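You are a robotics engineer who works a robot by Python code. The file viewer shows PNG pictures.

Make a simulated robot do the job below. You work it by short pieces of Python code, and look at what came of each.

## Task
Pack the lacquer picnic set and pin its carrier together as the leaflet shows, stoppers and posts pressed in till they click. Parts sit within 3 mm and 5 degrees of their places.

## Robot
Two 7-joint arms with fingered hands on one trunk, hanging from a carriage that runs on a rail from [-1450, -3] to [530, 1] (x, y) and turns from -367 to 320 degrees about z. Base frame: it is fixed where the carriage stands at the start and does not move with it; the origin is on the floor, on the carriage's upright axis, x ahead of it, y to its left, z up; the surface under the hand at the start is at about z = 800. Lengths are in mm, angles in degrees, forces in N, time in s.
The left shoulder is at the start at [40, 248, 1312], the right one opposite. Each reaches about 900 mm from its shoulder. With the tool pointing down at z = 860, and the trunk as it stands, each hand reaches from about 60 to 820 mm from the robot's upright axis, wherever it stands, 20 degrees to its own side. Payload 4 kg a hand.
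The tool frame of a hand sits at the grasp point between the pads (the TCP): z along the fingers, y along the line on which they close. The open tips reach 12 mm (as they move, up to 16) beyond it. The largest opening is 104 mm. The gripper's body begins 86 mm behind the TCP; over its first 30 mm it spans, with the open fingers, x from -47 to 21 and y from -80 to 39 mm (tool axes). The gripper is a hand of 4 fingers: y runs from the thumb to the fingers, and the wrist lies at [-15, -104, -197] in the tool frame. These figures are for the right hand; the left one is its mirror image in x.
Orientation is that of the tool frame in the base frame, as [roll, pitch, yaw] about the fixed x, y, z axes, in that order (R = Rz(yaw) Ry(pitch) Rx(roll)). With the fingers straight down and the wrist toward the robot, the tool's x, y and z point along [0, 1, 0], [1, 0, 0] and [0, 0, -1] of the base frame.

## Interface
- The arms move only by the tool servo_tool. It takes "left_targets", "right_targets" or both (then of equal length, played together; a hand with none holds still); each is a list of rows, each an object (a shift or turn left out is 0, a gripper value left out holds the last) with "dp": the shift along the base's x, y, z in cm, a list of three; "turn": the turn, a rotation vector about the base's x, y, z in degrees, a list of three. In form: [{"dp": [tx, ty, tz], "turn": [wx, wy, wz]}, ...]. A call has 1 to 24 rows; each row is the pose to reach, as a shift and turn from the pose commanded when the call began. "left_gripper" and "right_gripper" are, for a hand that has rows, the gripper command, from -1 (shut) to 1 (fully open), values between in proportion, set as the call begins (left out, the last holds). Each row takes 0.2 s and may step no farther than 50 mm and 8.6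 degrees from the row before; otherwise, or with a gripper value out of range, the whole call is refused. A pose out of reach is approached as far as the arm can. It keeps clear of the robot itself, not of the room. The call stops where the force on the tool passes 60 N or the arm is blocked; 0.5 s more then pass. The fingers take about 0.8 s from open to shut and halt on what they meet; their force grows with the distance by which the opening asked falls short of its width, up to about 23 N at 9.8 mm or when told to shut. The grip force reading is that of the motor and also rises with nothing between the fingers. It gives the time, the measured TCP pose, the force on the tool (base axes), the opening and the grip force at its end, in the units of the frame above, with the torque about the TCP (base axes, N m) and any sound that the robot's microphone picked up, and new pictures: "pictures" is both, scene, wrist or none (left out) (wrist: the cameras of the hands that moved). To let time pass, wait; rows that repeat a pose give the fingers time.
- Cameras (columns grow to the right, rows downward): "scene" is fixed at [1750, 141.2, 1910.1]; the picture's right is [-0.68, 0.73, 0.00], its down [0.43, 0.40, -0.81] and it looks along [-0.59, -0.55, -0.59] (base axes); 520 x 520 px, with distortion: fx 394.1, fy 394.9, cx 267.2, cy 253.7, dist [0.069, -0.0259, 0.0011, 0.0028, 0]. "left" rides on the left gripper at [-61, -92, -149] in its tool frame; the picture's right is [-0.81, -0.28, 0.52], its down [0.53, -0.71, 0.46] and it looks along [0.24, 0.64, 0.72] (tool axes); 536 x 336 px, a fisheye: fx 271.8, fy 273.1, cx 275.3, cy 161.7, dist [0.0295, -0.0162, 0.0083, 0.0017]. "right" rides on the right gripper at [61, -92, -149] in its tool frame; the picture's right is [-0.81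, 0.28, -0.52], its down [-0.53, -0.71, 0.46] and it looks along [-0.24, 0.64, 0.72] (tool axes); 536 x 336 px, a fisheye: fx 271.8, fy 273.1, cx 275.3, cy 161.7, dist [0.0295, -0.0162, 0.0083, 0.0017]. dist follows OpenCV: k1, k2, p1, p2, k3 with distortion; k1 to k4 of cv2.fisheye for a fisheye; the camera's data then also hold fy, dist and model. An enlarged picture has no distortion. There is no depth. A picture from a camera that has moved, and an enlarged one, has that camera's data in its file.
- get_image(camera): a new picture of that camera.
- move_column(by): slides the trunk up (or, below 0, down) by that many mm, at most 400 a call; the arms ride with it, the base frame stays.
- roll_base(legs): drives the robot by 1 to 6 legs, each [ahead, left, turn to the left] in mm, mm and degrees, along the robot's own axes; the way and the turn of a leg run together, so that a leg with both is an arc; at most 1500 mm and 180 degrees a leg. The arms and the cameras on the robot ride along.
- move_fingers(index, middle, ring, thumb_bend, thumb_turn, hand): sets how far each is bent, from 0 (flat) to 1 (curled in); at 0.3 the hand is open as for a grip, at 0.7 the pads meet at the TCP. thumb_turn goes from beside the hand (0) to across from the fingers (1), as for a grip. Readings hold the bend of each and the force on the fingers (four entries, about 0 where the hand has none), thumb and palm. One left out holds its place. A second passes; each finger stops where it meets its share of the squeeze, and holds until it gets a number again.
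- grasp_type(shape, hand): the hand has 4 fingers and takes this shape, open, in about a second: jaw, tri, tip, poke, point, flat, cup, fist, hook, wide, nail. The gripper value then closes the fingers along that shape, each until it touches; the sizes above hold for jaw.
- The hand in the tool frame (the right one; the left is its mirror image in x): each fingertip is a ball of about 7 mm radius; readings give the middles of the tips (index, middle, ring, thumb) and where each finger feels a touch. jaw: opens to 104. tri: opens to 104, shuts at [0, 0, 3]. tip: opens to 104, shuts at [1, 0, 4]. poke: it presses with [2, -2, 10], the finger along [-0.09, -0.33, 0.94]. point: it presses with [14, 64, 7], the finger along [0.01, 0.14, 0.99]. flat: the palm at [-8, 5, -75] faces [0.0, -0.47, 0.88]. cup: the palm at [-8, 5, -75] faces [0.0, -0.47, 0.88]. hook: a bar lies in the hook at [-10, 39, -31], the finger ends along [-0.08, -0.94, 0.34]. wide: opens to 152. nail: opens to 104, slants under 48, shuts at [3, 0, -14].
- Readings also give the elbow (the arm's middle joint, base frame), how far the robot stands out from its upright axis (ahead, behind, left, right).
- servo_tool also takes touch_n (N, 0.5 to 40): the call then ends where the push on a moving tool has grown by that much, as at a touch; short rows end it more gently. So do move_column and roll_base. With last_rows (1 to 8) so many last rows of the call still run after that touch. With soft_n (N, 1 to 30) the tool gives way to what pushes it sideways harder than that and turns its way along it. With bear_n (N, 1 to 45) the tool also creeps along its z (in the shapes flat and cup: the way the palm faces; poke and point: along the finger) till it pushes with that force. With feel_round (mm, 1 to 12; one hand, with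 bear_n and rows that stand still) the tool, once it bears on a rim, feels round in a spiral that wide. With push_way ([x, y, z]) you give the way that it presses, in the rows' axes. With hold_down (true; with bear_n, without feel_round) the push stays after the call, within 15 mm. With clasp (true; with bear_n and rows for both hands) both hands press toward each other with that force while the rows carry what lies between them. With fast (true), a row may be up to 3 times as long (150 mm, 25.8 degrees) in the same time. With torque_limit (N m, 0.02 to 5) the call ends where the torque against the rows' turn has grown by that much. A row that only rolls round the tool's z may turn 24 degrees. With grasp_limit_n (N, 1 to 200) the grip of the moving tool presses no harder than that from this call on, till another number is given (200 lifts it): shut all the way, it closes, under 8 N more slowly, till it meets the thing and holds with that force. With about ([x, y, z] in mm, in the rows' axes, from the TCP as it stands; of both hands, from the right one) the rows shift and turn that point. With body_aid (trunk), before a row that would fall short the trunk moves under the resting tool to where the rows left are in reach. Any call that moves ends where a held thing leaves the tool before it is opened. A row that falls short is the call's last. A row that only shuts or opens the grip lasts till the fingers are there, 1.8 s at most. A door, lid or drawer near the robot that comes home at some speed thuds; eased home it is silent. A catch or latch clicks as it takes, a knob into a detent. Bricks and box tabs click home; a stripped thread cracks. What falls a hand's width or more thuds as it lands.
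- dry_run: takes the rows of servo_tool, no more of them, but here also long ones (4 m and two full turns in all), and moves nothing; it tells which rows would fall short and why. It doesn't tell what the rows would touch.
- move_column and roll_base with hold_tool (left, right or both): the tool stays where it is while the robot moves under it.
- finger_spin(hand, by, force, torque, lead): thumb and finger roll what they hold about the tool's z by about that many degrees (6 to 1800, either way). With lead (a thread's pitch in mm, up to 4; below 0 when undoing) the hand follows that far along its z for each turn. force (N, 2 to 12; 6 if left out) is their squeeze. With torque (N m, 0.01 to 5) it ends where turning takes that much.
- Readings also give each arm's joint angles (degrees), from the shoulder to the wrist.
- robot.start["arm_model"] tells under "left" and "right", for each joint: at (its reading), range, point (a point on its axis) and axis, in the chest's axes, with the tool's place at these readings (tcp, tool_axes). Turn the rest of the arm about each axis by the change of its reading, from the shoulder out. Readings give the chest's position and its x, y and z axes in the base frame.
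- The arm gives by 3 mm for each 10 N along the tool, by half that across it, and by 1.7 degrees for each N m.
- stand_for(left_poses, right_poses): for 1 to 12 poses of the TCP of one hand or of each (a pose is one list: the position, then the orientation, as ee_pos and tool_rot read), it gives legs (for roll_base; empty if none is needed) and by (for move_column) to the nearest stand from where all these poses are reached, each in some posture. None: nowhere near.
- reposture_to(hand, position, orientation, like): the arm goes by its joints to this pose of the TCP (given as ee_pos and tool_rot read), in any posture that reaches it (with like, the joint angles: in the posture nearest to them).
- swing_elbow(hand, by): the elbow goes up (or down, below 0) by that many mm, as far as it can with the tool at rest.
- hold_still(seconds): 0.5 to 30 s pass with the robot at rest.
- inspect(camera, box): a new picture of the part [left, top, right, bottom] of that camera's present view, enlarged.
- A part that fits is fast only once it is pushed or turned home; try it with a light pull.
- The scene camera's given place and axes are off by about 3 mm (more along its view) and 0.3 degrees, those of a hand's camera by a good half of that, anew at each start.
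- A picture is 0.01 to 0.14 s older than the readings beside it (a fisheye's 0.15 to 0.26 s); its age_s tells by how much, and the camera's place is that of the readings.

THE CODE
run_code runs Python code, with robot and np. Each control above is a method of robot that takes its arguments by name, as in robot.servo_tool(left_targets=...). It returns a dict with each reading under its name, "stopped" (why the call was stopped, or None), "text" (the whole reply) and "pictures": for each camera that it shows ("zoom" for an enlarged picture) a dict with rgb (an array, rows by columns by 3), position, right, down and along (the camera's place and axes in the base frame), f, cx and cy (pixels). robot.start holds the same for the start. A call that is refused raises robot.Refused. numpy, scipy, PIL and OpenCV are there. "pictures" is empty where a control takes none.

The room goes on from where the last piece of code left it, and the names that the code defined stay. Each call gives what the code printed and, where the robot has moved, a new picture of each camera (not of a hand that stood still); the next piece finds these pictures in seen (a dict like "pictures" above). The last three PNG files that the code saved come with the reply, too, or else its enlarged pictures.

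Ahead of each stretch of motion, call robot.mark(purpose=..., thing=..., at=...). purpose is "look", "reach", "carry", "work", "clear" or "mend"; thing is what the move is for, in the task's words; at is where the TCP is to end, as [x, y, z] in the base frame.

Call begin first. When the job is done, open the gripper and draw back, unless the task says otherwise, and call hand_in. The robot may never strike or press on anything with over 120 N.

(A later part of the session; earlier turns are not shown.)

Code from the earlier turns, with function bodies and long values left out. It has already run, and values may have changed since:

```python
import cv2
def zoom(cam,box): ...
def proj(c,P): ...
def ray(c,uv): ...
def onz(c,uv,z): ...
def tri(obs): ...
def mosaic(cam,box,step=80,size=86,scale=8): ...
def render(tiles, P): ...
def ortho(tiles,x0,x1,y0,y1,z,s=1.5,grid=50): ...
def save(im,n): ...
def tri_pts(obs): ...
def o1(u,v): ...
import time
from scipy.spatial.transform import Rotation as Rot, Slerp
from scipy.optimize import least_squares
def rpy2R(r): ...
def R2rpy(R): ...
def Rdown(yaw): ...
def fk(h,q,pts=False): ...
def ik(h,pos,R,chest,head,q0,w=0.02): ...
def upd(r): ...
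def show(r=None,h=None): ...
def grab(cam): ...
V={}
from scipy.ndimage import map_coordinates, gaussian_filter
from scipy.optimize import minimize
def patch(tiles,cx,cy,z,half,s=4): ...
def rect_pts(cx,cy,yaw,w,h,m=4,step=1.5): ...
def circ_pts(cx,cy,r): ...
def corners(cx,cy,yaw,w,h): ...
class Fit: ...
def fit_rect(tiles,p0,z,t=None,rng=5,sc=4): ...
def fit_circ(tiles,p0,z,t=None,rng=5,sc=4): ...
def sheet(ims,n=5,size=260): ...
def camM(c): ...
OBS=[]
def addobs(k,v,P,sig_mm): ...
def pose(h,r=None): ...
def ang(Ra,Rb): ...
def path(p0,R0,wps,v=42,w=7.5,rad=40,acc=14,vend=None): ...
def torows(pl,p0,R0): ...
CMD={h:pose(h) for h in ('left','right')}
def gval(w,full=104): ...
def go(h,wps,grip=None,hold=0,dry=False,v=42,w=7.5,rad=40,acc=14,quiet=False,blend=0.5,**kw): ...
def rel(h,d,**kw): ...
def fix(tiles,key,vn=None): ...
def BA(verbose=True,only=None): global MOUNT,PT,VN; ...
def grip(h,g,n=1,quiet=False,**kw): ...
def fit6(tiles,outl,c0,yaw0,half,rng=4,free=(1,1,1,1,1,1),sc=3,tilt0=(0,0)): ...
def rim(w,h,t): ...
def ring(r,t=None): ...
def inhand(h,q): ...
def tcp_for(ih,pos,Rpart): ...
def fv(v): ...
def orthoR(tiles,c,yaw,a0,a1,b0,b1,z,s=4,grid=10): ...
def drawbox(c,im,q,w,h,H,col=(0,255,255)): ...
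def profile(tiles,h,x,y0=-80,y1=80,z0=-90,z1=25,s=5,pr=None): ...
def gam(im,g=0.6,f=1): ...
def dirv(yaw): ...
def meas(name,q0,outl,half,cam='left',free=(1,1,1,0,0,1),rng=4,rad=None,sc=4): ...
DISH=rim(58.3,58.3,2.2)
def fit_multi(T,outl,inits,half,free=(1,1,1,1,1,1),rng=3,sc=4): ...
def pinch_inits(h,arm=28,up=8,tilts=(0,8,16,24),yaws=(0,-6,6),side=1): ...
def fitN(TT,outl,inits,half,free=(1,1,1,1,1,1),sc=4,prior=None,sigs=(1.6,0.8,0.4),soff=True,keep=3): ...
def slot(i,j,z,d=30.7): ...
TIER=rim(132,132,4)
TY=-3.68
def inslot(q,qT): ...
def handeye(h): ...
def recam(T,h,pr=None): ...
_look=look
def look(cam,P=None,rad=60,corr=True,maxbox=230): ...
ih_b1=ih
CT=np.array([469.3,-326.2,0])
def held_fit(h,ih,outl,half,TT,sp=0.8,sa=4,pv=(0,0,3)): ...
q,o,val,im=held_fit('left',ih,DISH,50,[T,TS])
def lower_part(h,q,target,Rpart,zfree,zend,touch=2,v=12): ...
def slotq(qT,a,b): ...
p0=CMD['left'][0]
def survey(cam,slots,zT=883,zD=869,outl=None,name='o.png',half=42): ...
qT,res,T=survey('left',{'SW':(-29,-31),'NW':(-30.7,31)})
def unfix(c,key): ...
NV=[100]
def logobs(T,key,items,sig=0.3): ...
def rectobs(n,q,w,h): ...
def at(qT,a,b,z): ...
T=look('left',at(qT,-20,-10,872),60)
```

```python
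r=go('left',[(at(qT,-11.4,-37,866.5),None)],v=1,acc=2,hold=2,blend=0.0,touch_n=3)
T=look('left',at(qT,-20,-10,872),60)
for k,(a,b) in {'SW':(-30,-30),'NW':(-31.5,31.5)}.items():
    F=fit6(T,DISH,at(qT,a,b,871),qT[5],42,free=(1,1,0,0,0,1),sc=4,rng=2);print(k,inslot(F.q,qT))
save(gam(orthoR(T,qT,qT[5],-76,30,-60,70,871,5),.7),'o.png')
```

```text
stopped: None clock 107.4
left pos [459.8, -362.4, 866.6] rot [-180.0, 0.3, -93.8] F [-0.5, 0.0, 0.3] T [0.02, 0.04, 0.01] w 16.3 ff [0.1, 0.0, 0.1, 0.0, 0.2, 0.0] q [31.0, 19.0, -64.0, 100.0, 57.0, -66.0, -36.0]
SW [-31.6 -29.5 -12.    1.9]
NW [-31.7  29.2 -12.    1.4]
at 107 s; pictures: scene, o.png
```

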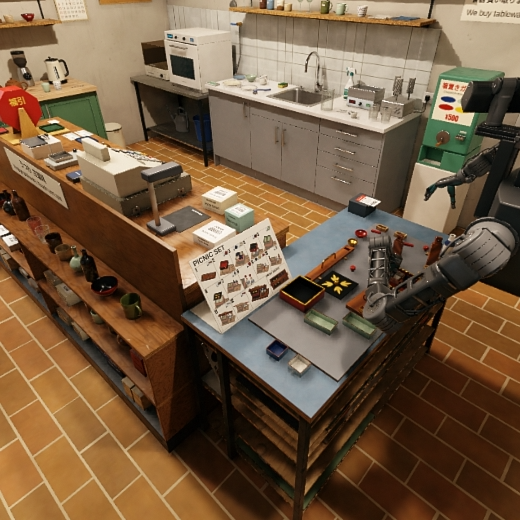

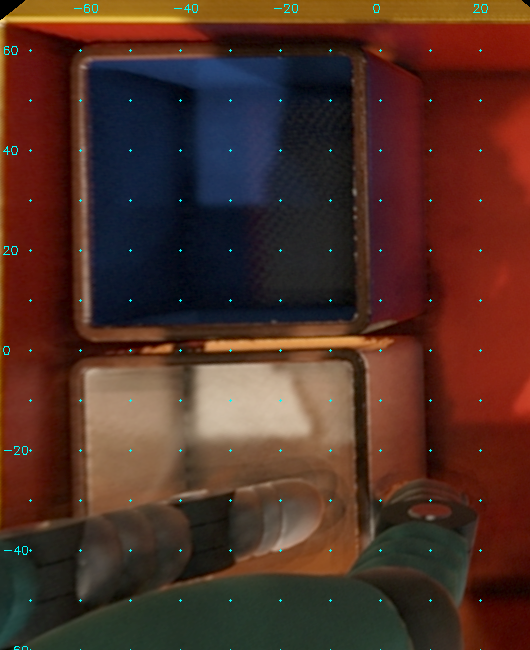

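```python
robot.mark(purpose='reach',thing='blue dish',at=[1041.3,-449,824.5])
p0=CMD['left'][0];yaw=2.5;c=np.array([1042.7,-476.7,828.5]);g=c+27.5*dirv(yaw+90)
r=go('left',[(p0+[5,0,22],None),(p0+[30,0,70],None),([960,-440,930],Rdown(yaw)),(g+[0,0,42],None)],grip=gval(18),hold=2,blend=0.2,rad=50,v=46)
T=look('left',c+[-10,30,0],70);TS=look('scene',c,45)
q,o,val,im=fitN([T,TS],DISH,[np.r_[c,0,0,yaw]],48,free=(1,1,1,0,0,1));print(np.round(q,2),o,val);save(im,'f.png')
F=fit6(T,DISH,c,yaw,42,free=(1,1,0,0,0,1),sc=4);print(np.round(F.q,2));qb=F.q
F=fit6(T,DISH,PT['w1'],-1.1,42,free=(1,1,0,0,0,1),sc=4);print(np.round(F.q,2),F.val);save(F.pic(),'f1.png')
logobs(T,'L',{'b2':qb})
```

```text
stopped: None clock 111.7
left pos [1043.0, -449.7, 871.1] rot [-179.8, -0.1, 2.3] F [-0.5, -0.4, 0.1] T [0.0, 0.0, -0.02] w 19.7 ff [0.1, 0.0, 0.1, 0.0, 0.0, 0.0] q [-10.0, 76.0, -18.0, 99.0, 54.0, -31.0, 26.0]
[1043.18 -474.65  828.57    0.      0.      1.65] [ 0.3431555  -1.84117356] 3.3611133907543316
[1042.5  -474.4   828.5     0.      0.      2.37]
[1041.26 -374.5   828.66    0.      0.     -0.59] 1.7825279157647245
at 112 s; pictures: scene, left, f.png, f1.png
```

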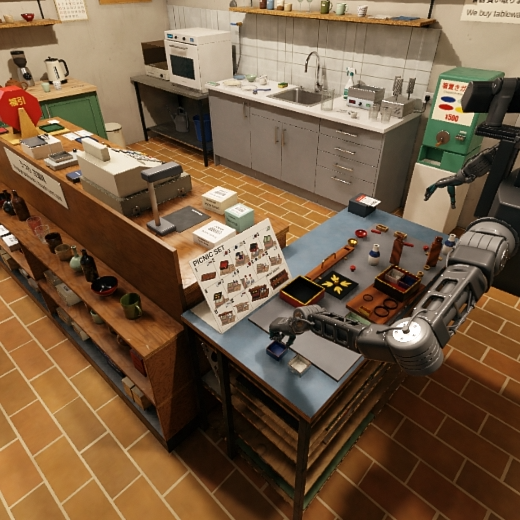

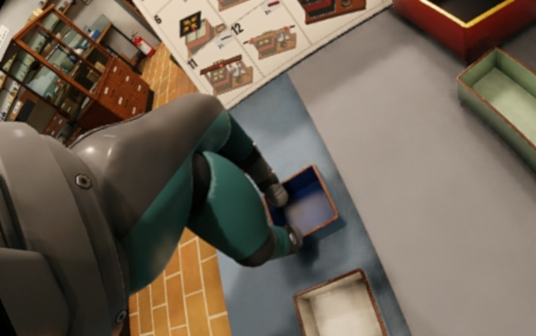

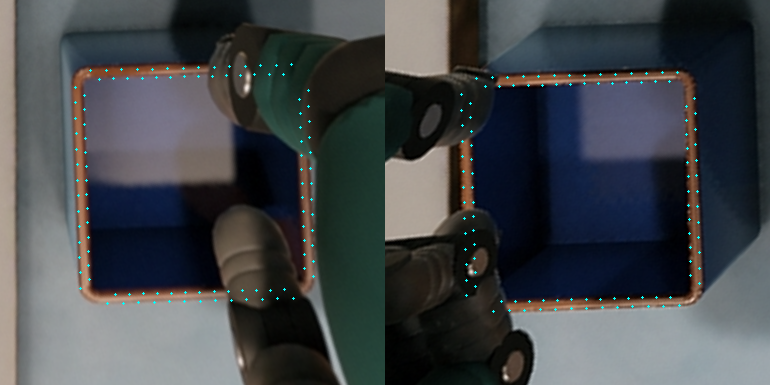

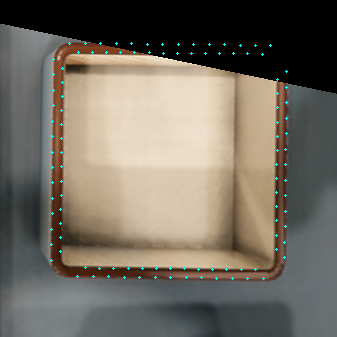

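```python
def pinch_pick(h,c,yaw,side,name,dest,depth=7.5,lift=42,outl=None,half=50,arm=28):
    g=np.array(c[:3])+side*arm*dirv(yaw+90);g[2]=c[2]-depth+3.3
    r=go(h,[(np.r_[g[:2],g[2]+22],Rdown(yaw)),(g,None)],v=20,acc=9,rad=10,blend=0.2,quiet=True)
    if np.linalg.norm(r[h+'_force'])>2.5: show(r,h);return None
    r=grip(h,-1,grasp_limit_n=16,quiet=True)
    robot.mark(purpose='carry',thing=name,at=[float(x) for x in dest])
    r=rel(h,[0,0,lift],v=18,acc=8,hold=2,blend=0.2);print(r[h+'_mean force'],r[h+'_fingertips'])
    P=np.array(c[:3])+[0,0,lift-6*side];T=look(h,P,half*.85);TS=look('scene',P,half*.9)
    tl=(14,5,20) if side>0 else (-9,0,-16)
    ini=pinch_inits(h,arm=arm,up=depth,tilts=tl[:1],yaws=(-8,),side=side)+pinch_inits(h,arm=arm,up=depth,tilts=tl[1:],yaws=(0,-12),side=side)
    q,o,val,im=fitN([T,TS],outl or DISH,ini,half);print('held',np.round(q,2),o,val);save(im,'f.png')
    return q
q=pinch_pick('left',[1042.5,-475,828.5],2.4,1,'blue dish',[500,-330,866])
```

```text
stopped: None clock 116.0
left pos [1042.1, -447.1, 865.5] rot [-179.8, -0.1, 2.3] F [0.3, -0.5, -1.0] T [-0.03, 0.02, 0.02] w 0.0 ff [16.3, 0.1, 0.0, 0.0, 16.2, 0.1] q [-10.0, 76.0, -18.0, 99.0, 53.0, -30.0, 27.0]
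left_touch [[0.1, 0.5, 2.2], None, None, [0.5, -3.1, 3.5]]
[-0.46, 0.14, -0.41] [[-2.0, 4.5, 4.5], [8.1, -1.9, -59.2], [24.8, -5.0, -66.3], [0.9, -6.8, 2.6]]
held [1034.98 -486.22  858.78   25.59    7.41  -12.96] [-0.11037731 -0.20813952] 2.7571106137571184
at 116 s; pictures: scene, left, f.png
```

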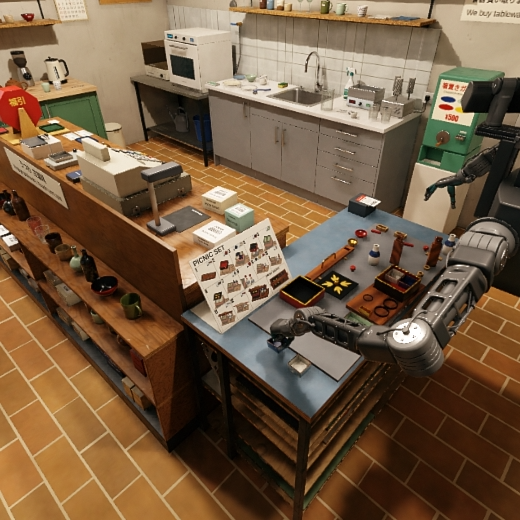

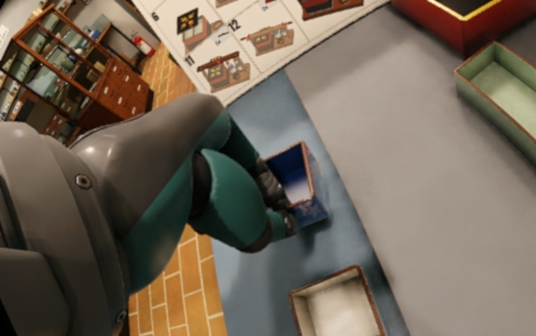

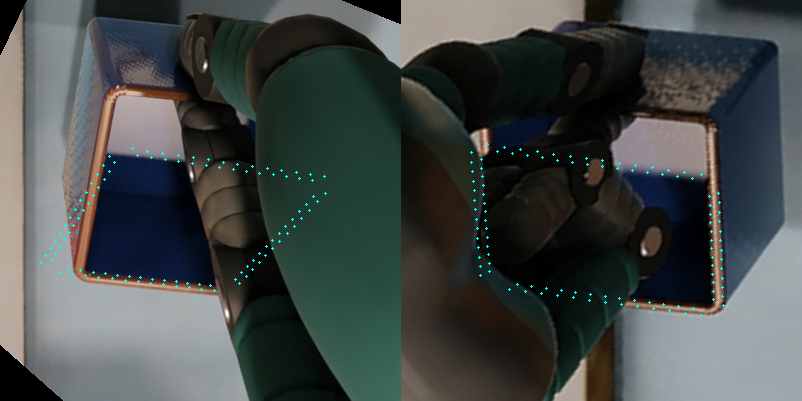

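```python
P=np.array([1040,-475,862.]);T=look('left',P,42);TS=look('scene',P,45)
q,o,val,im=held_fit('left',ih_b1,DISH,50,[T,TS],sa=6);print(np.round(q,2),o,val);save(im,'f.png')
```

```text
[1039.57 -476.14  863.42   12.44    1.03   -5.62] [-1.0151033  -0.22183807] 2.8053300502574086
at 116 s; pictures: f.png
```

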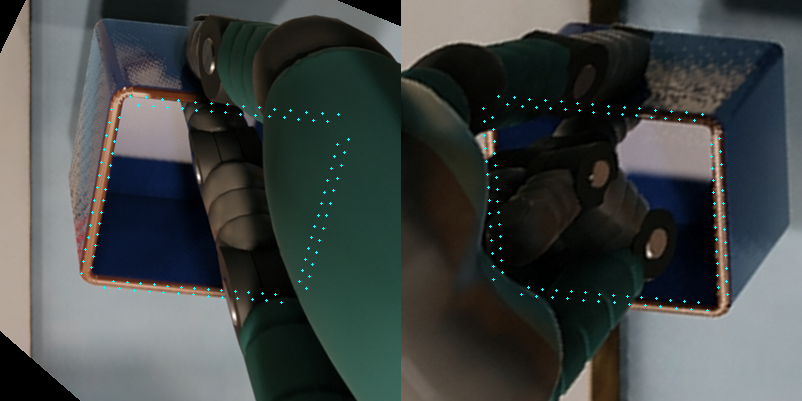

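```python
_score=Fit.score
def score2(s,P,N):
    L=np.linalg.norm(N[0])
    if L<1.3: return _score(s,P,N)
    if not hasattr(s,'sm'):
        f=np.sqrt(s.im.astype(float)+4);s.sm=np.stack([gaussian_filter(f[...,k],s.sig*s.sc*1.3) for k in range(3)])
    def I(Q):
        uv=s.uv(Q);v=np.stack([map_coordinates(s.sm[k],[uv[:,1],uv[:,0]],order=1) for k in range(3)],1)
        m=v.mean(1,keepdims=True);return (v-m)*2.0+m*0.8
    a=I(P);b=I(P+N);c=I(P-N)
    return 0.9*np.mean(np.sqrt(np.minimum(np.linalg.norm(a-b,axis=1),np.linalg.norm(a-c,axis=1))))*(0.4/s.sig)**0.1
Fit.score=score2
_init=Fit.__init__
def init2(s,tiles,cx,cy,z,half,sc=4,sig=0.4): _init(s,tiles,cx,cy,z,half,sc,sig);s.sig=sig
Fit.__init__=init2
def ridge(w,h,d): P,N=rect_pts(0,0,0,w,h);return [(P,N*d,-0.3)]
DISH=ridge(56,56,2.4)+rim(58.6,58.6,2.6)
q,o,val,im=held_fit('left',ih_b1,DISH,50,[T,TS],sa=6);print(np.round(q,2),o,val);save(im,'f.png')
```

```text
[1038.09 -475.35  863.36   11.09    4.49   -8.9 ] [-0.32924119 -1.43622144] 5.099379724026595
at 116 s; pictures: f.png
```

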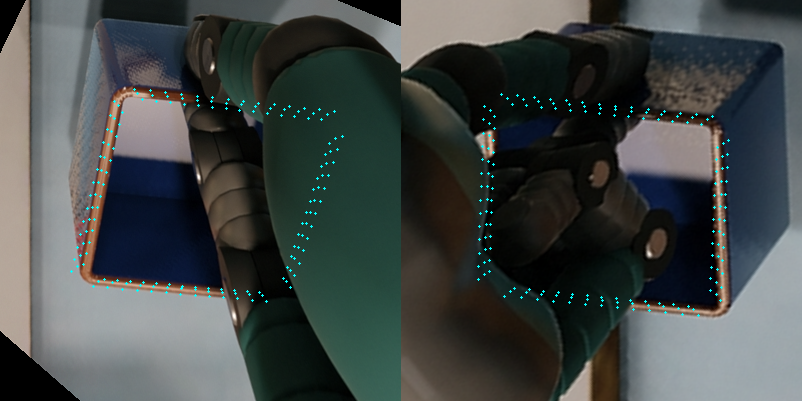

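```python
def fitN(TT,outl,inits,half,free=(1,1,1,1,1,1),sc=4,prior=None,sigs=(1.6,0.8,0.4),soff=True,keep=3,ws=0.7):
    q0=np.array(inits[0],float);free=np.array(free,bool);nf=free.sum()
    isS=[T[0]['position'][2]>1800 for T in TT];soff=soff and any(isS) and not all(isS)
    OL=[];R0=rpy2R(q0[3:])
    for T in TT:
        ol=[]
        for P,N,dz in outl:
            if dz<-5:
                W=np.c_[P,np.full(len(P),dz)]@R0.T+q0[:3];d=T[0]['position']-W;d/=np.linalg.norm(d,axis=1)[:,None]
                m=np.sum(d*(np.c_[N,np.zeros(len(N))]@R0.T),1)>0.08
                if m.sum()>5: ol.append((P[m],N[m],dz,2.0*m.mean()))
            else: ol.append((P,N,dz,1.))
        OL.append(ol)
    def outs(q,C,z,off,ol):
        R=rpy2R(q[3:]);out=[]
        for P,N,dz,w in ol:
            W=np.c_[P,np.full(len(P),dz)]@R.T+q[:3];t=(z-C[2])/(W[:,2]-C[2]);Nn=N@R[:2,:2].T
            Nn*=np.linalg.norm(N[0])/np.linalg.norm(Nn,axis=1)[:,None]
            out.append(((C+(W-C)*t[:,None])[:,:2]+off,Nn))
        return out
    cands=[(np.array(q,float),np.zeros(2)) for q in inits]
    for si,sg in enumerate(sigs):
        Fs=[Fit(T,q0[0],q0[1],q0[2],half,sc,sg) for T in TT];new=[]
        for q,o in cands:
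            def un(p):
                qq=q.copy();qq[free]=p[:nf];return qq,(p[nf:] if soff else np.zeros(2))
            def cost(p):
                qq,oo=un(p);s=0
                for F,T,S,ol in zip(Fs,TT,isS,OL): s+=(ws if S else 1)*sum(w[3]*F.score(*a) for a,w in zip(outs(qq,T[0]['position'],F.z,oo if S else 0,ol),ol))
                s*= (sg/0.4)**0.3
                if soff: s-=0.02*np.sum(oo**2)
                if prior: s-=prior(qq)
                return -s
            p=np.r_[q[free],o] if soff else q[free];st=np.r_[np.array([1,1,1,2,2,2])[free],[.6,.6] if soff else []]*sg*1.5
            for rep in range(3):
                res=minimize(cost,p,method='Nelder-Mead',options=dict(initial_simplex=np.vstack([p,p+np.diag(st)*(-1)**rep]),xatol=0.04,fatol=2e-4,maxfev=500,adaptive=True));p=res.x
            new.append((res.fun,*un(p)))
        new.sort(key=lambda a:a[0]);cands=[(a[1],a[2]) for a in new[:keep if si<len(sigs)-1 else 1]]
    q,o=cands[0];ims=[]
    for F,T,S,ol in zip(Fs,TT,isS,OL):
        F.p=0;F.fn=(lambda p,T=T,F=F,S=S,ol=ol:outs(q,T[0]['position'],F.z,o if S else 0,[a for a in ol if np.linalg.norm(a[1][0])>1.3 or a[2]<-5] or ol));F.im=gam(F.im,.7);ims.append(F.pic())
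    return q,np.round(o,1),round(-new[0][0],2),np.hstack(ims)
DISH3=DISH+[(*rect_pts(0,0,0,58,58),-28)]
def held_fit(h,ih,outl,half,TT,sp=1.0,sa=6,pv=(0,0,3),spread=4):
    p,R=CMD[h];q0=np.r_[p+R@ih[0],R2rpy(R@ih[1])];W=p+R@np.array(pv);loc=rpy2R(q0[3:]).T@(W-q0[:3])
    def prior(q): return 0.03*(np.sum((q[:3]+rpy2R(q[3:])@loc-W)**2)/sp**2+np.sum((q[3:]-q0[3:])**2)/sa**2)
    ini=[q0]
    for d in ([spread,0,spread],[-spread,0,-spread],[spread,0,-spread],[-spread,0,spread]):
        a=q0[3:]+d;ini.append(np.r_[W-rpy2R(a)@loc,a])
    return fitN(TT,outl,ini,half,prior=prior,sigs=(1.1,0.5),keep=2)
t0=time.time();q,o,val,im=held_fit('left',ih_b1,DISH3,60,[T,TS]);print(np.round(q,2),o,val,time.time()-t0);save(im,'f.png')
```

```text
[1038.83 -476.3   863.04   13.16    3.81   -6.26] [-1.4 -2.6] 5.54 39.18164896965027
at 116 s; pictures: f.png
```

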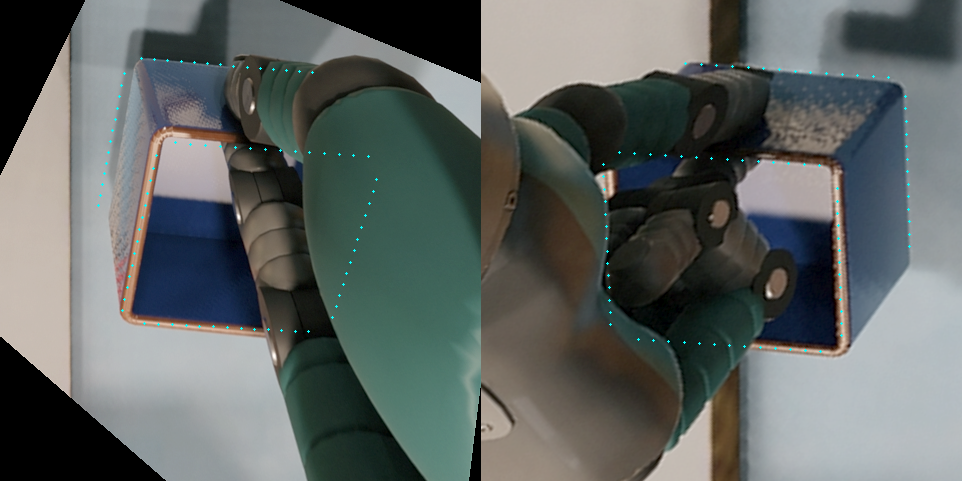

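```python
def segs_rect(w,h,dz,kind,d=0,n=5,m=4,vis=False):
    S=[]
    for nx,ny in ((0,1),(0,-1),(1,0),(-1,0)):
        L=(w if nx==0 else h)/2-m;off=(h if nx==0 else w)/2;N=np.array([nx,ny,0.]);Tn=np.array([-ny,nx,0.])
        k=max(2,int(round(n*L/24)) if L<24 else int(round(n*(L/24)**.6)));e=np.linspace(-L,L,k+1)
        for i in range(k): S.append(dict(P=N*off+np.linspace(e[i],e[i+1],8)[:,None]*Tn+[0,0,dz],N=N,kind=kind,d=d,vis=vis))
    return S
def segs_circ(r,dz,kind,d=0,n=16,vis=False):
    S=[]
    for i in range(n):
        a=np.linspace(i,i+1,6)*2*np.pi/n;am=a.mean()
        S.append(dict(P=np.c_[r*np.cos(a),r*np.sin(a),np.full(6,dz)],N=np.array([np.cos(am),np.sin(am),0]),kind=kind,d=d,vis=vis))
    return S
def icp(TT,S,inits,half,free=(1,1,1,1,1,1),prior=None,Rs=(4,3,2,1.5,1,1),sc=4,ssig=1.5,g=.7):
    q0=np.array(inits[0],float);free=np.array(free,bool);nf=free.sum();z=q0[2]
    isS=[T[0]['position'][2]>1800 for T in TT];soff=any(isS) and not all(isS)
    Fs=[];
    for T in TT:
        F=Fit(T,q0[0],q0[1],z,half,sc);f=np.sqrt(F.im.astype(float)+4);m=f.mean(2,keepdims=True);f=(f-m)*2+m*.8
        F.sm=np.stack([gaussian_filter(f[...,k],0.35*sc) for k in range(3)]);F.C=T[0]['position'];F.ok=(F.im.sum(2)>0).astype(float);Fs.append(F)
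    PP=np.array([[s['P'][0],s['P'][-1],s['P'].mean(0)] for s in S])
    def pr(F,W): return (F.C+(W-F.C)*((z-F.C[2])/(W[...,2]-F.C[2]))[...,None])[...,:2]
    def I(F,Q):
        sh=Q.shape[:-1];uv=F.uv(Q.reshape(-1,2));return np.stack([map_coordinates(F.sm[k],[uv[:,1],uv[:,0]],order=1) for k in range(3)],1).reshape(*sh,3)
    out=[]
    for q in inits:
        q=np.array(q,float);o=np.zeros(2)
        for R in Rs:
            M=rpy2R(q[3:]);ob=[];ts=np.arange(-R,R+.01,.2);tot=0
            for vi,F in enumerate(Fs):
                for si,s in enumerate(S):
                    W=s['P']@M.T+q[:3]
                    if s['vis']:
                        d=F.C-W[0]
                        if (M@s['N'])@d/np.linalg.norm(d)<0.06: continue
                    Q=pr(F,W)+(o if isS[vi] else 0);t=Q[-1]-Q[0];n=np.array([-t[1],t[0]])/np.linalg.norm(t)
                    G=Q[None]+ts[:,None,None]*n;uv=F.uv(Q)
                    if map_coordinates(F.ok,[uv[:,1],uv[:,0]],order=0).min()<1: continue
                    if s['kind']=='r':
                        a=I(F,G).mean(1);b=I(F,G+n*s['d']).mean(1);c=I(F,G-n*s['d']).mean(1)
                        aw=(I(F,G+n*s['d']*.3).mean(1)+I(F,G-n*s['d']*.3).mean(1)+a)/3
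                        rs=np.sqrt(np.maximum(0,np.sum((aw-b)*(aw-c),1)))
                    else: rs=np.linalg.norm(I(F,G+n*.45).mean(1)-I(F,G-n*.45).mean(1),axis=1)
                    j=int(np.argmax(rs*(1-.3*(ts/R)**2)))
                    if j in (0,len(ts)-1) or rs[j]<0.35: continue
                    w=min(1,rs[j]/2.5)**.5*(0.7 if isS[vi] else 1)*(1 if s['kind']=='r' else .7)*s.get('w',1)
                    ob.append((vi,si,n,Q.mean(0)+n*ts[j],w))
            if len(ob)<3: break
            vi=np.array([a[0] for a in ob]);si=np.array([a[1] for a in ob]);Nn=np.array([a[2] for a in ob]);Qo=np.array([a[3] for a in ob]);w=np.array([a[4] for a in ob])
            CC=np.array([F.C for F in Fs])[vi];SS=np.array(isS)[vi]
            def un(p):
                qq=q.copy();qq[free]=p[:nf];return qq,(p[nf:] if soff else np.zeros(2))
            def dist(p):
                qq,oo=un(p);W=PP[si,2]@rpy2R(qq[3:]).T+qq[:3];Q=(CC+(W-CC)*((z-CC[:,2])/(W[:,2]-CC[:,2]))[:,None])[:,:2]+SS[:,None]*oo
                return np.sum((Q-Qo)*Nn,1)
            p=np.r_[q[free],o] if soff else q[free];c=max(.35,R/4)
            for it in range(4):
                ww=w/np.sqrt(1+(dist(p)/(c*(2 if it==0 else 1)))**2)
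                def res(p):
                    qq,oo=un(p);return np.r_[dist(p)*ww/.35,oo/ssig,prior(qq) if prior else [],(qq-q0)[free]/30]
                p=least_squares(res,p,max_nfev=6).x
            q,o=un(p);d=dist(p)
        else:
            val=np.sum(w*np.exp(-(d/.45)**2/2))-(0.25*np.sum(np.square(prior(q))) if prior else 0);out.append((val,q,o,ob,d))
    out.sort(key=lambda a:-a[0]);val,q,o,ob,d=out[0];ims=[gam(F.im,g).copy() for F in Fs];M=rpy2R(q[3:])
    for vi,F in enumerate(Fs):
        for s in S:
            W=s['P']@M.T+q[:3];dd=F.C-W[0]
            if s['vis'] and (M@s['N'])@dd/np.linalg.norm(dd)<0.06: continue
            for u,v in F.uv(pr(F,W)+(o if isS[vi] else 0))[::3]: cv2.circle(ims[vi],(int(round(u)),int(round(v))),1,(0,255,255),-1)
    for a,dd in zip(ob,d):
        if abs(dd)<.6: u,v=Fs[a[0]].uv(a[3][None])[0];cv2.circle(ims[a[0]],(int(round(u)),int(round(v))),3,(255,0,255),1)
    return q,np.round(o,1),[round(float(a[0]),1) for a in out],np.hstack(ims)
DS=segs_rect(56,56,-.5,'r',2.6);DS3=DS+segs_rect(58,58,-28,'e',vis=True,n=4)
TSG=segs_rect(128,128,-.5,'r',3.8)
def held_fit(h,ih,S,half,TT,sp=1.5,sa=7,pv=(0,0,3),spread=4):
    p,R=CMD[h];q0=np.r_[p+R@ih[0],R2rpy(R@ih[1])];W=p+R@np.array(pv);loc=rpy2R(q0[3:]).T@(W-q0[:3])
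    def prior(q): return np.r_[(q[:3]+rpy2R(q[3:])@loc-W)/sp,(q[3:]-q0[3:])/sa]
    ini=[q0]
    for d in ([1,0,1],[-1,0,-1],[1,0,-1],[-1,0,1],[0,1,0],[0,-1,0]):
        a=q0[3:]+np.array(d)*spread;ini.append(np.r_[W-rpy2R(a)@loc,a])
    return icp(TT,S,ini,half,prior=prior)
t0=time.time();q,o,val,im=held_fit('left',ih_b1,DS3,56,[T,TS]);print(np.round(q,2),o,val,time.time()-t0);save(im,'f.png')
```

```text
[1039.21 -474.85  863.7    10.58    3.11   -5.9 ] [-1.3 -2.6] [18.6, 18.6, 18.5, 18.5, 17.9, 16.5, 14.1] 5.525181531906128
at 116 s; pictures: f.png
```

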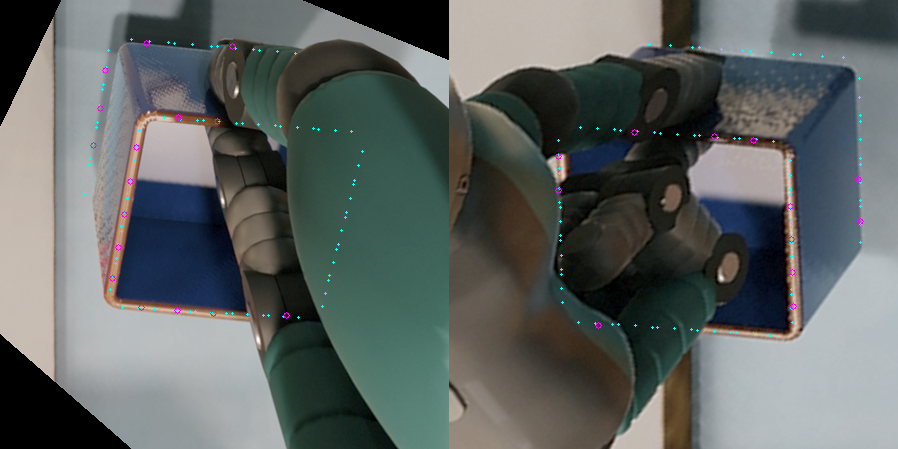

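```python
q,o,val,im=held_fit('left',ih_b1,DS,56,[T,TS],sa=np.array([7,1.5,7]));print(np.round(q,2),o,val);save(im,'f.png')
qw,o,val,im=icp([T,TS],DS+segs_rect(56,56,-28,'e',vis=True,n=4),[np.r_[1041.2,-375,828.6,0,0,-1]],56,free=(1,1,1,0,0,1)) if False else (None,)*4
```

```text
[1039.47 -474.99  864.05   10.88    0.84   -6.23] [-0.6 -1.5] [14.1, 14.1, 14.1, 14.0, 13.9, 13.2, 12.6]
at 116 s; pictures: f.png
```

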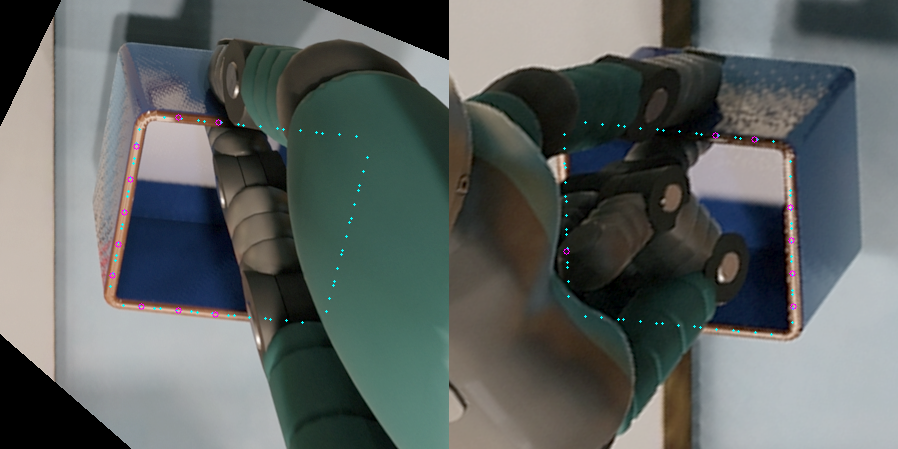

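```python
ih=inhand('left',q)
CT=np.array([470.0,-326.2,0]);TY=-3.55
pt,Rt=tcp_for(ih,slot(1,-1,919),rpy2R([0,0,TY]));print(pt,R2rpy(Rt))
p0=CMD['left'][0]
r=go('left',[([p0[0]-30,p0[1]+8,925],None),(pt+[45,0,18],Rt),(pt,None)],v=42,acc=10,hold=2,blend=0.2);print(r['left_fingertips'])
def hover_meas(h,ih,S=DS,half=56,zT=883,sa=np.array([5,2,5]),spread=3):
    T=look(h,CT+[0,0,zT+12],82);TS=look('scene',CT+[0,0,zT+12],82,maxbox=90)
    qT,o,val,im1=icp([T],TSG,[np.r_[CT[:2],zT,0,0,TY]],82,free=(1,1,0,0,0,1),sc=3);print('tier',np.round(qT,2),val)
    q,o,val,im=held_fit(h,ih,S,half,[T,TS],sa=sa,spread=spread);print('held',np.round(q,2),o,val,inslot(q,qT))
    save(im,'f.png');save(im1,'f1.png');return qT,q,T,TS
qT,q,T,TS=hover_meas('left',ih);logobs(T,'L',rectobs('TA',qT,132,132))
for k,(a,b) in {'SW':(-30.7,-30),'NW':(-30.7,31)}.items():
    qq,o,val,im=icp([T],DS,[np.r_[at(qT,a,b,871),0,0,qT[5]+1.5]],42,free=(1,1,0,0,0,1),Rs=(2.5,1.5,1,1));print(k,inslot(qq,qT),val)
```

```text
[ 499.33961596 -330.98091667  915.4350092 ] [169.18427827   0.76488446   5.05556922]
stopped: None clock 120.3
left pos [500.0, -331.0, 915.9] rot [169.1, 0.8, 4.8] F [-0.5, -0.5, -1.2] T [0.03, 0.0, -0.02] w 0.0 ff [16.0, 0.1, 0.1, 0.1, 16.0, 0.0] q [2.0, 11.0, -66.0, 122.0, -37.0, -91.0, 62.0]
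left_touch [[-0.4, 0.2, 3.2], None, None, [-0.5, -2.3, 2.7]]
[[-2.0, 4.5, 4.5], [8.1, -1.9, -59.2], [24.8, -5.0, -66.3], [-0.2, -7.3, 3.3]]
tier [ 466.78 -325.23  883.      0.      0.     -3.21] [28.3]
held [ 498.35 -359.84  918.63    2.4     0.36   -3.85] [-1.2 -0.6] [16.3, 16.3, 16.3, 16.1, 16.1, 16.1, 16.1] [ 33.5 -32.8  35.6  -0.6]
SW [-33.1 -27.6 -12.    2.2] [13.8]
NW [-33.2  31.1 -12.    0.8] [10.4]
at 120 s; pictures: scene, left, f.png, f1.png
```

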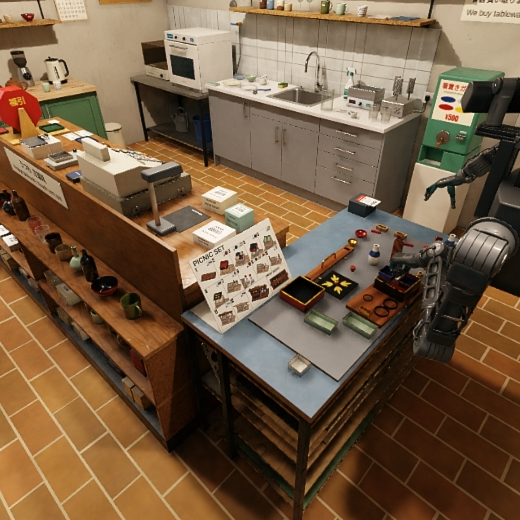

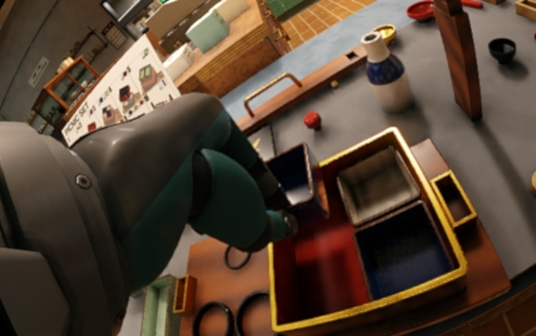

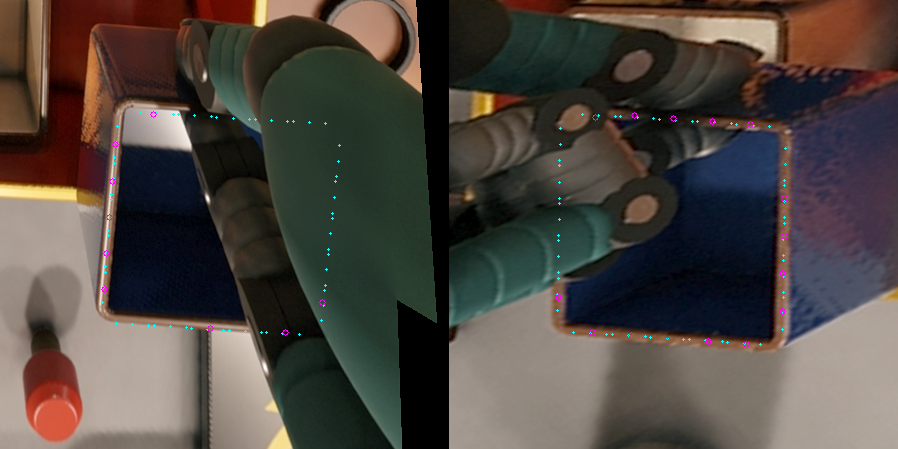

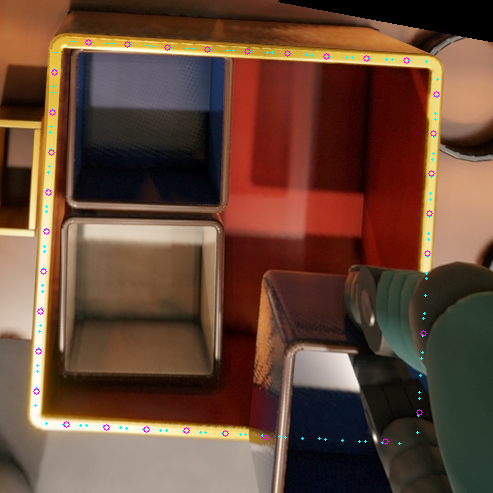

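```python
def shiftT(T,d): return [{**c,'position':c['position']+np.array(d)} for c in T]
def hover_meas(h,ih,S=DS,half=52,zT=883,sa=np.array([4,2,5]),spread=3,sp=1.5):
    T=look(h,CT+[0,0,zT],75);TS=look('scene',CT+[0,0,zT+12],85,maxbox=90)
    qT,o,val,im1=icp([T],TSG,[np.r_[CT[:2],zT,0,0,TY]],82,free=(1,1,0,0,0,1),sc=3,Rs=(6,4,2,1.5,1));print('tier',np.round(qT,2),val)
    qS,o,val,im2=icp([TS],TSG,[np.r_[CT[:2],zT,0,0,TY]],82,free=(1,1,0,0,0,1),sc=3,Rs=(6,4,2,1.5,1));print('tier S',np.round(qS,2),val)
    TS=shiftT(TS,np.r_[qT[:2]-qS[:2],0])
    p,R=CMD[h];T2=look(h,p+R@ih[0],half*.7)
    q1,o,val,im0=held_fit(h,ih,S,half,[T2],sa=sa,spread=spread,sp=sp);print('held hand only',np.round(q1,2),val,inslot(q1,qT))
    q,o,val,im=held_fit(h,ih,S,half,[T2,TS],sa=sa,spread=spread,sp=sp);print('held',np.round(q,2),o,val,inslot(q,qT))
    print('predicted',inslot(np.r_[p+R@ih[0],R2rpy(R@ih[1])],qT))
    save(np.hstack([im0,im]),'f.png');save(np.hstack([im1,im2]),'f1.png');return qT,q1,q,T,TS
qT,q1,q,T,TS=hover_meas('left',ih)
Traw=fix(_look('left',CT+[0,0,883],75,False),'L');print(np.round(icp([Traw],TSG,[qT],82,free=(1,1,0,0,0,1),sc=3)[0],2),np.round(Traw[0]['position']-T[0]['position'],1),ang(camM(Traw[0]),camM(T[0])))
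```

```text
tier [ 466.85 -325.22  883.      0.      0.     -3.11] [28.0]
tier S [ 469.61 -327.01  883.      0.      0.     -3.57] [15.1]
held hand only [ 498.53 -357.91  918.33   -0.3     0.5    -5.4 ] [6.6, 6.6, 6.6, 6.5, 6.5, 6.5, 3.9] [ 33.4 -30.9  35.3  -2.3]
held [ 498.24 -356.72  919.76    0.71   -0.6    -4.24] [-1.8 -1.1] [14.8, 14.8, 14.6, 14.6, 14.3, 14.2, 13.6] [ 33.1 -29.7  36.8  -1.1]
predicted [ 33.8 -31.7  36.1  -0.5]
[ 467.91 -324.62  883.      0.      0.     -3.33] [1.3 1.5 0.2] 0.2763076614421853
at 120 s; pictures: f.png, f1.png
```

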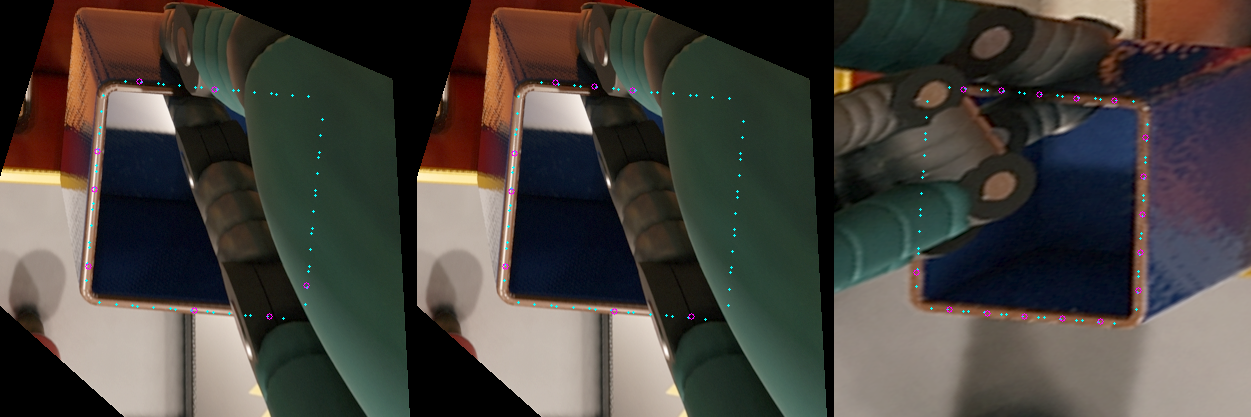

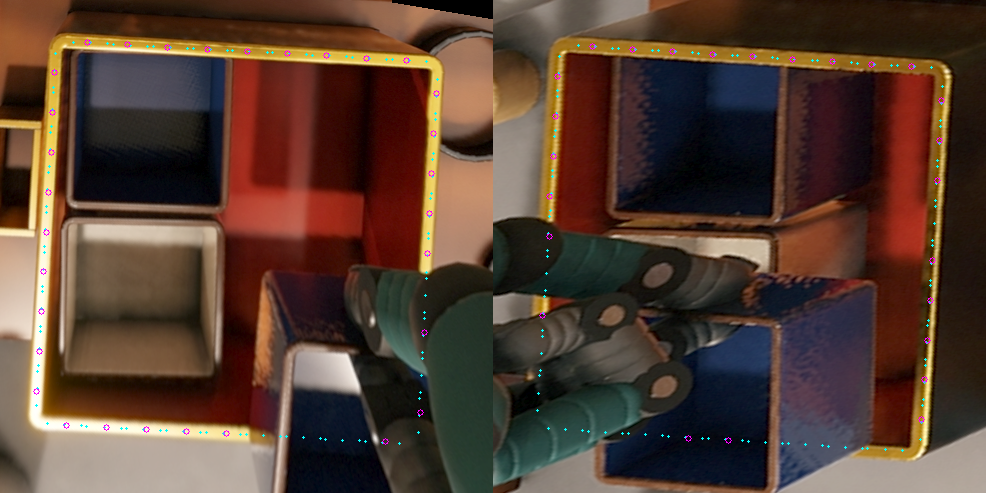

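```python
Tw=look('left',at(qT,-30,0,872),62,maxbox=110);TSw=shiftT(look('scene',at(qT,-30,0,872),62,maxbox=60),np.r_[qT[:2]-[469.61,-327.01],0])
save(np.hstack([gam(orthoR(Tw,qT,qT[5],-75,10,-72,72,869,7),.7),gam(orthoR(TSw,qT,-3.57,-75,10,-72,72,869,7),.7)]),'o.png')
save(np.hstack([gam(orthoR(Tw,qT,qT[5],-75,10,-72,72,883,5),.7),gam(orthoR(TSw,qT,-3.57,-75,10,-72,72,883,5),.7)]),'o2.png')
print(Tw[0]['position']-qT[:3])
```

```text
[-36.76807897 106.73782385 163.94171526]
at 120 s; pictures: o.png, o2.png
```

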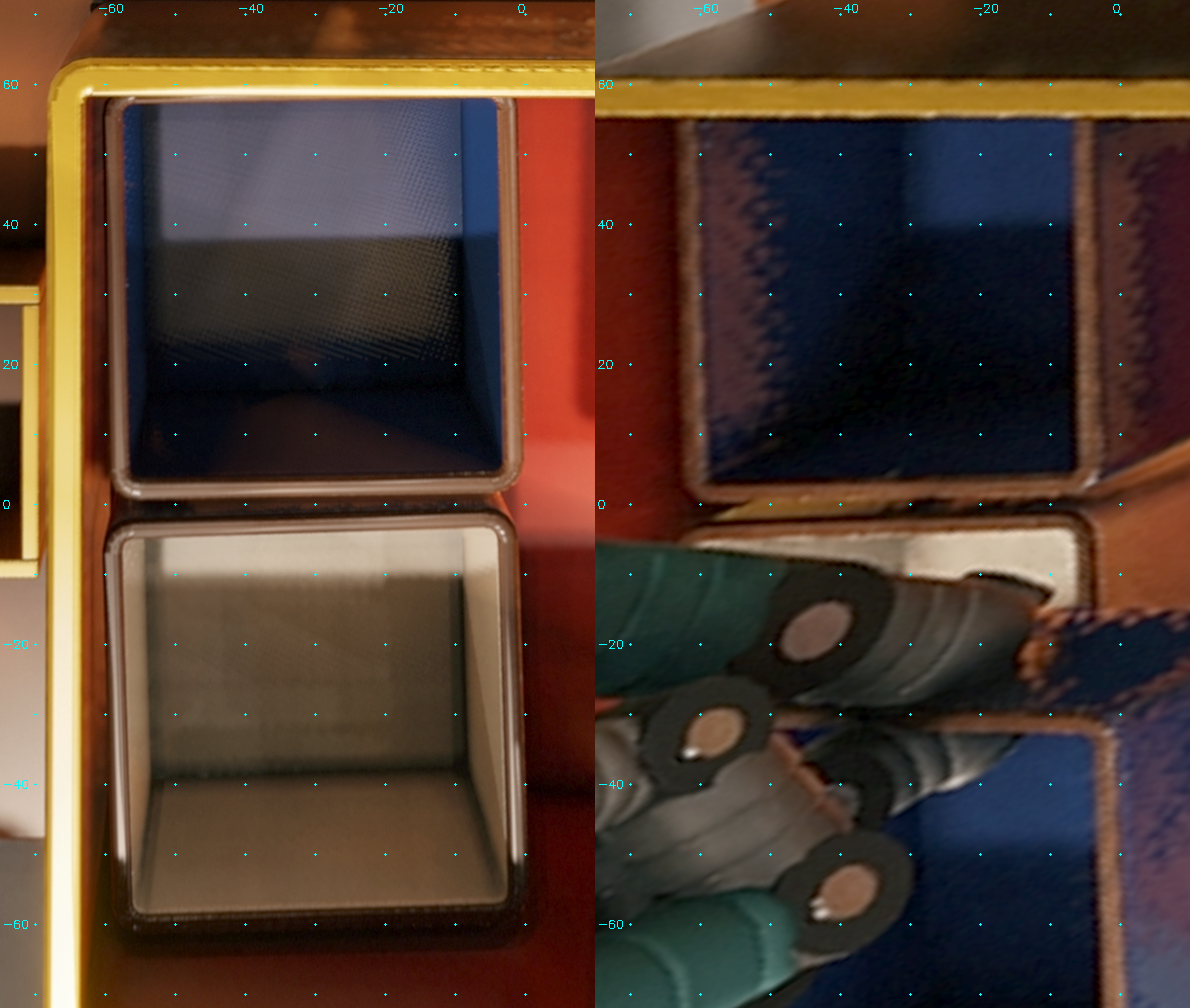

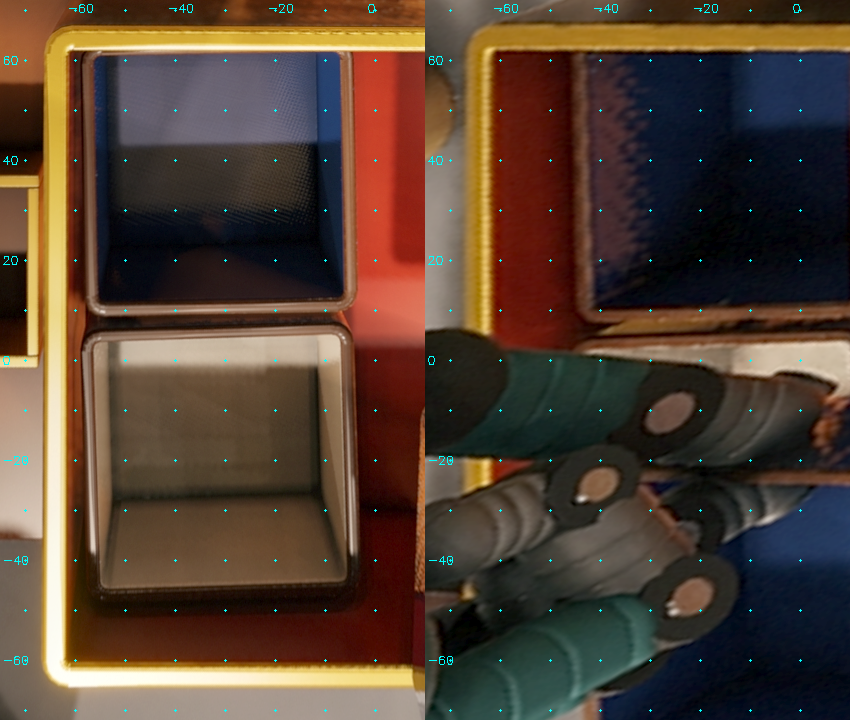

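```python
q=q.copy();q[:2]=slotq(qT,32.9,-30.3)[:2];q[3:5]=[0.5,-0.5];q[5]=qT[5]-1.4
r=lower_part('left',q,slotq(qT,31.0,-30.5),rpy2R([0,0,qT[5]+0.3]),875,866)
```

```text
stopped: stopped in row 4 (left hand): the force on the tool changed by as much as was asked; the commanded pose now lies on the row's line, as far along as the tool got clock 124.7
left pos [496.0, -331.0, 865.4] rot [168.6, 1.6, 6.5] F [-0.6, -0.1, 1.1] T [0.0, 0.04, 0.03] w 0.0 ff [16.2, 0.0, 0.1, 0.0, 16.3, 0.0] q [1.0, 12.0, -67.0, 114.0, -40.0, -85.0, 70.0]
left_touch [[-1.0, -0.7, 3.7], None, None, [-1.4, -3.8, 2.0]]
part now [ 495.3 -357.3  869.9]
at 125 s; pictures: scene, left
```

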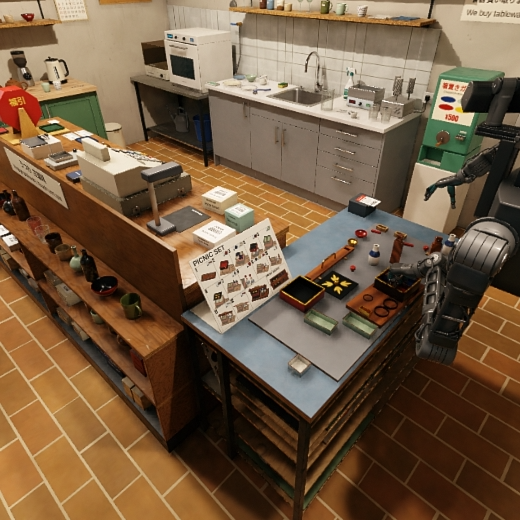

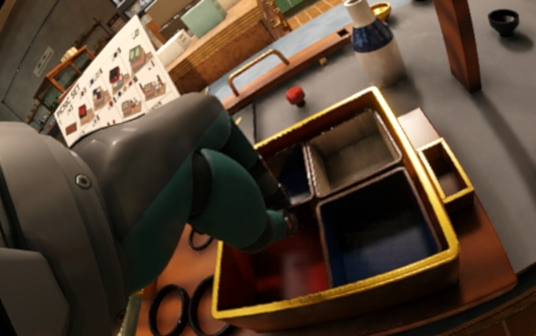

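```python
robot.mark(purpose='clear',thing='blue dish',at=[560,-385,940])
r=grip('left',gval(14),quiet=True)
p0=CMD['left'][0]
r=go('left',[(p0+[0,2,38],None),([560,-385,940],Rdown(0))],v=34,hold=2,blend=0.3,rad=18)
def topview(cam,zT=883,zD=871.5,s=6,name='o.png'):
    T=look(cam,CT+[0,0,zT-6],72,maxbox=130)
    qT,o,val,im1=icp([T],TSG,[np.r_[CT[:2],zT,0,0,TY]],82,free=(1,1,0,0,0,1),sc=3,Rs=(6,4,2,1.5,1));print('tier',np.round(qT,2),val,'cam',np.round(T[0]['position']-qT[:3]))
    save(gam(orthoR(T,qT,qT[5],-72,72,-72,72,zD,s),.6),name);return qT,T
qT,T=topview('left');logobs(T,'L',rectobs('TA',qT,132,132))
```

```text
stopped: None clock 127.8
left pos [561.2, -383.9, 940.3] rot [-179.9, -0.1, 0.1] F [-0.2, 0.3, 0.3] T [0.0, 0.0, 0.04] w 15.5 ff [0.0, 0.1, 0.0, 0.0, 0.1, 0.0] q [8.0, 15.0, -50.0, 125.0, -12.0, -95.0, 47.0]
tier [ 468.14 -325.92  883.      0.      0.     -3.66] [32.7] cam [ 31.  33. 208.]
at 128 s; pictures: scene, left, o.png
```

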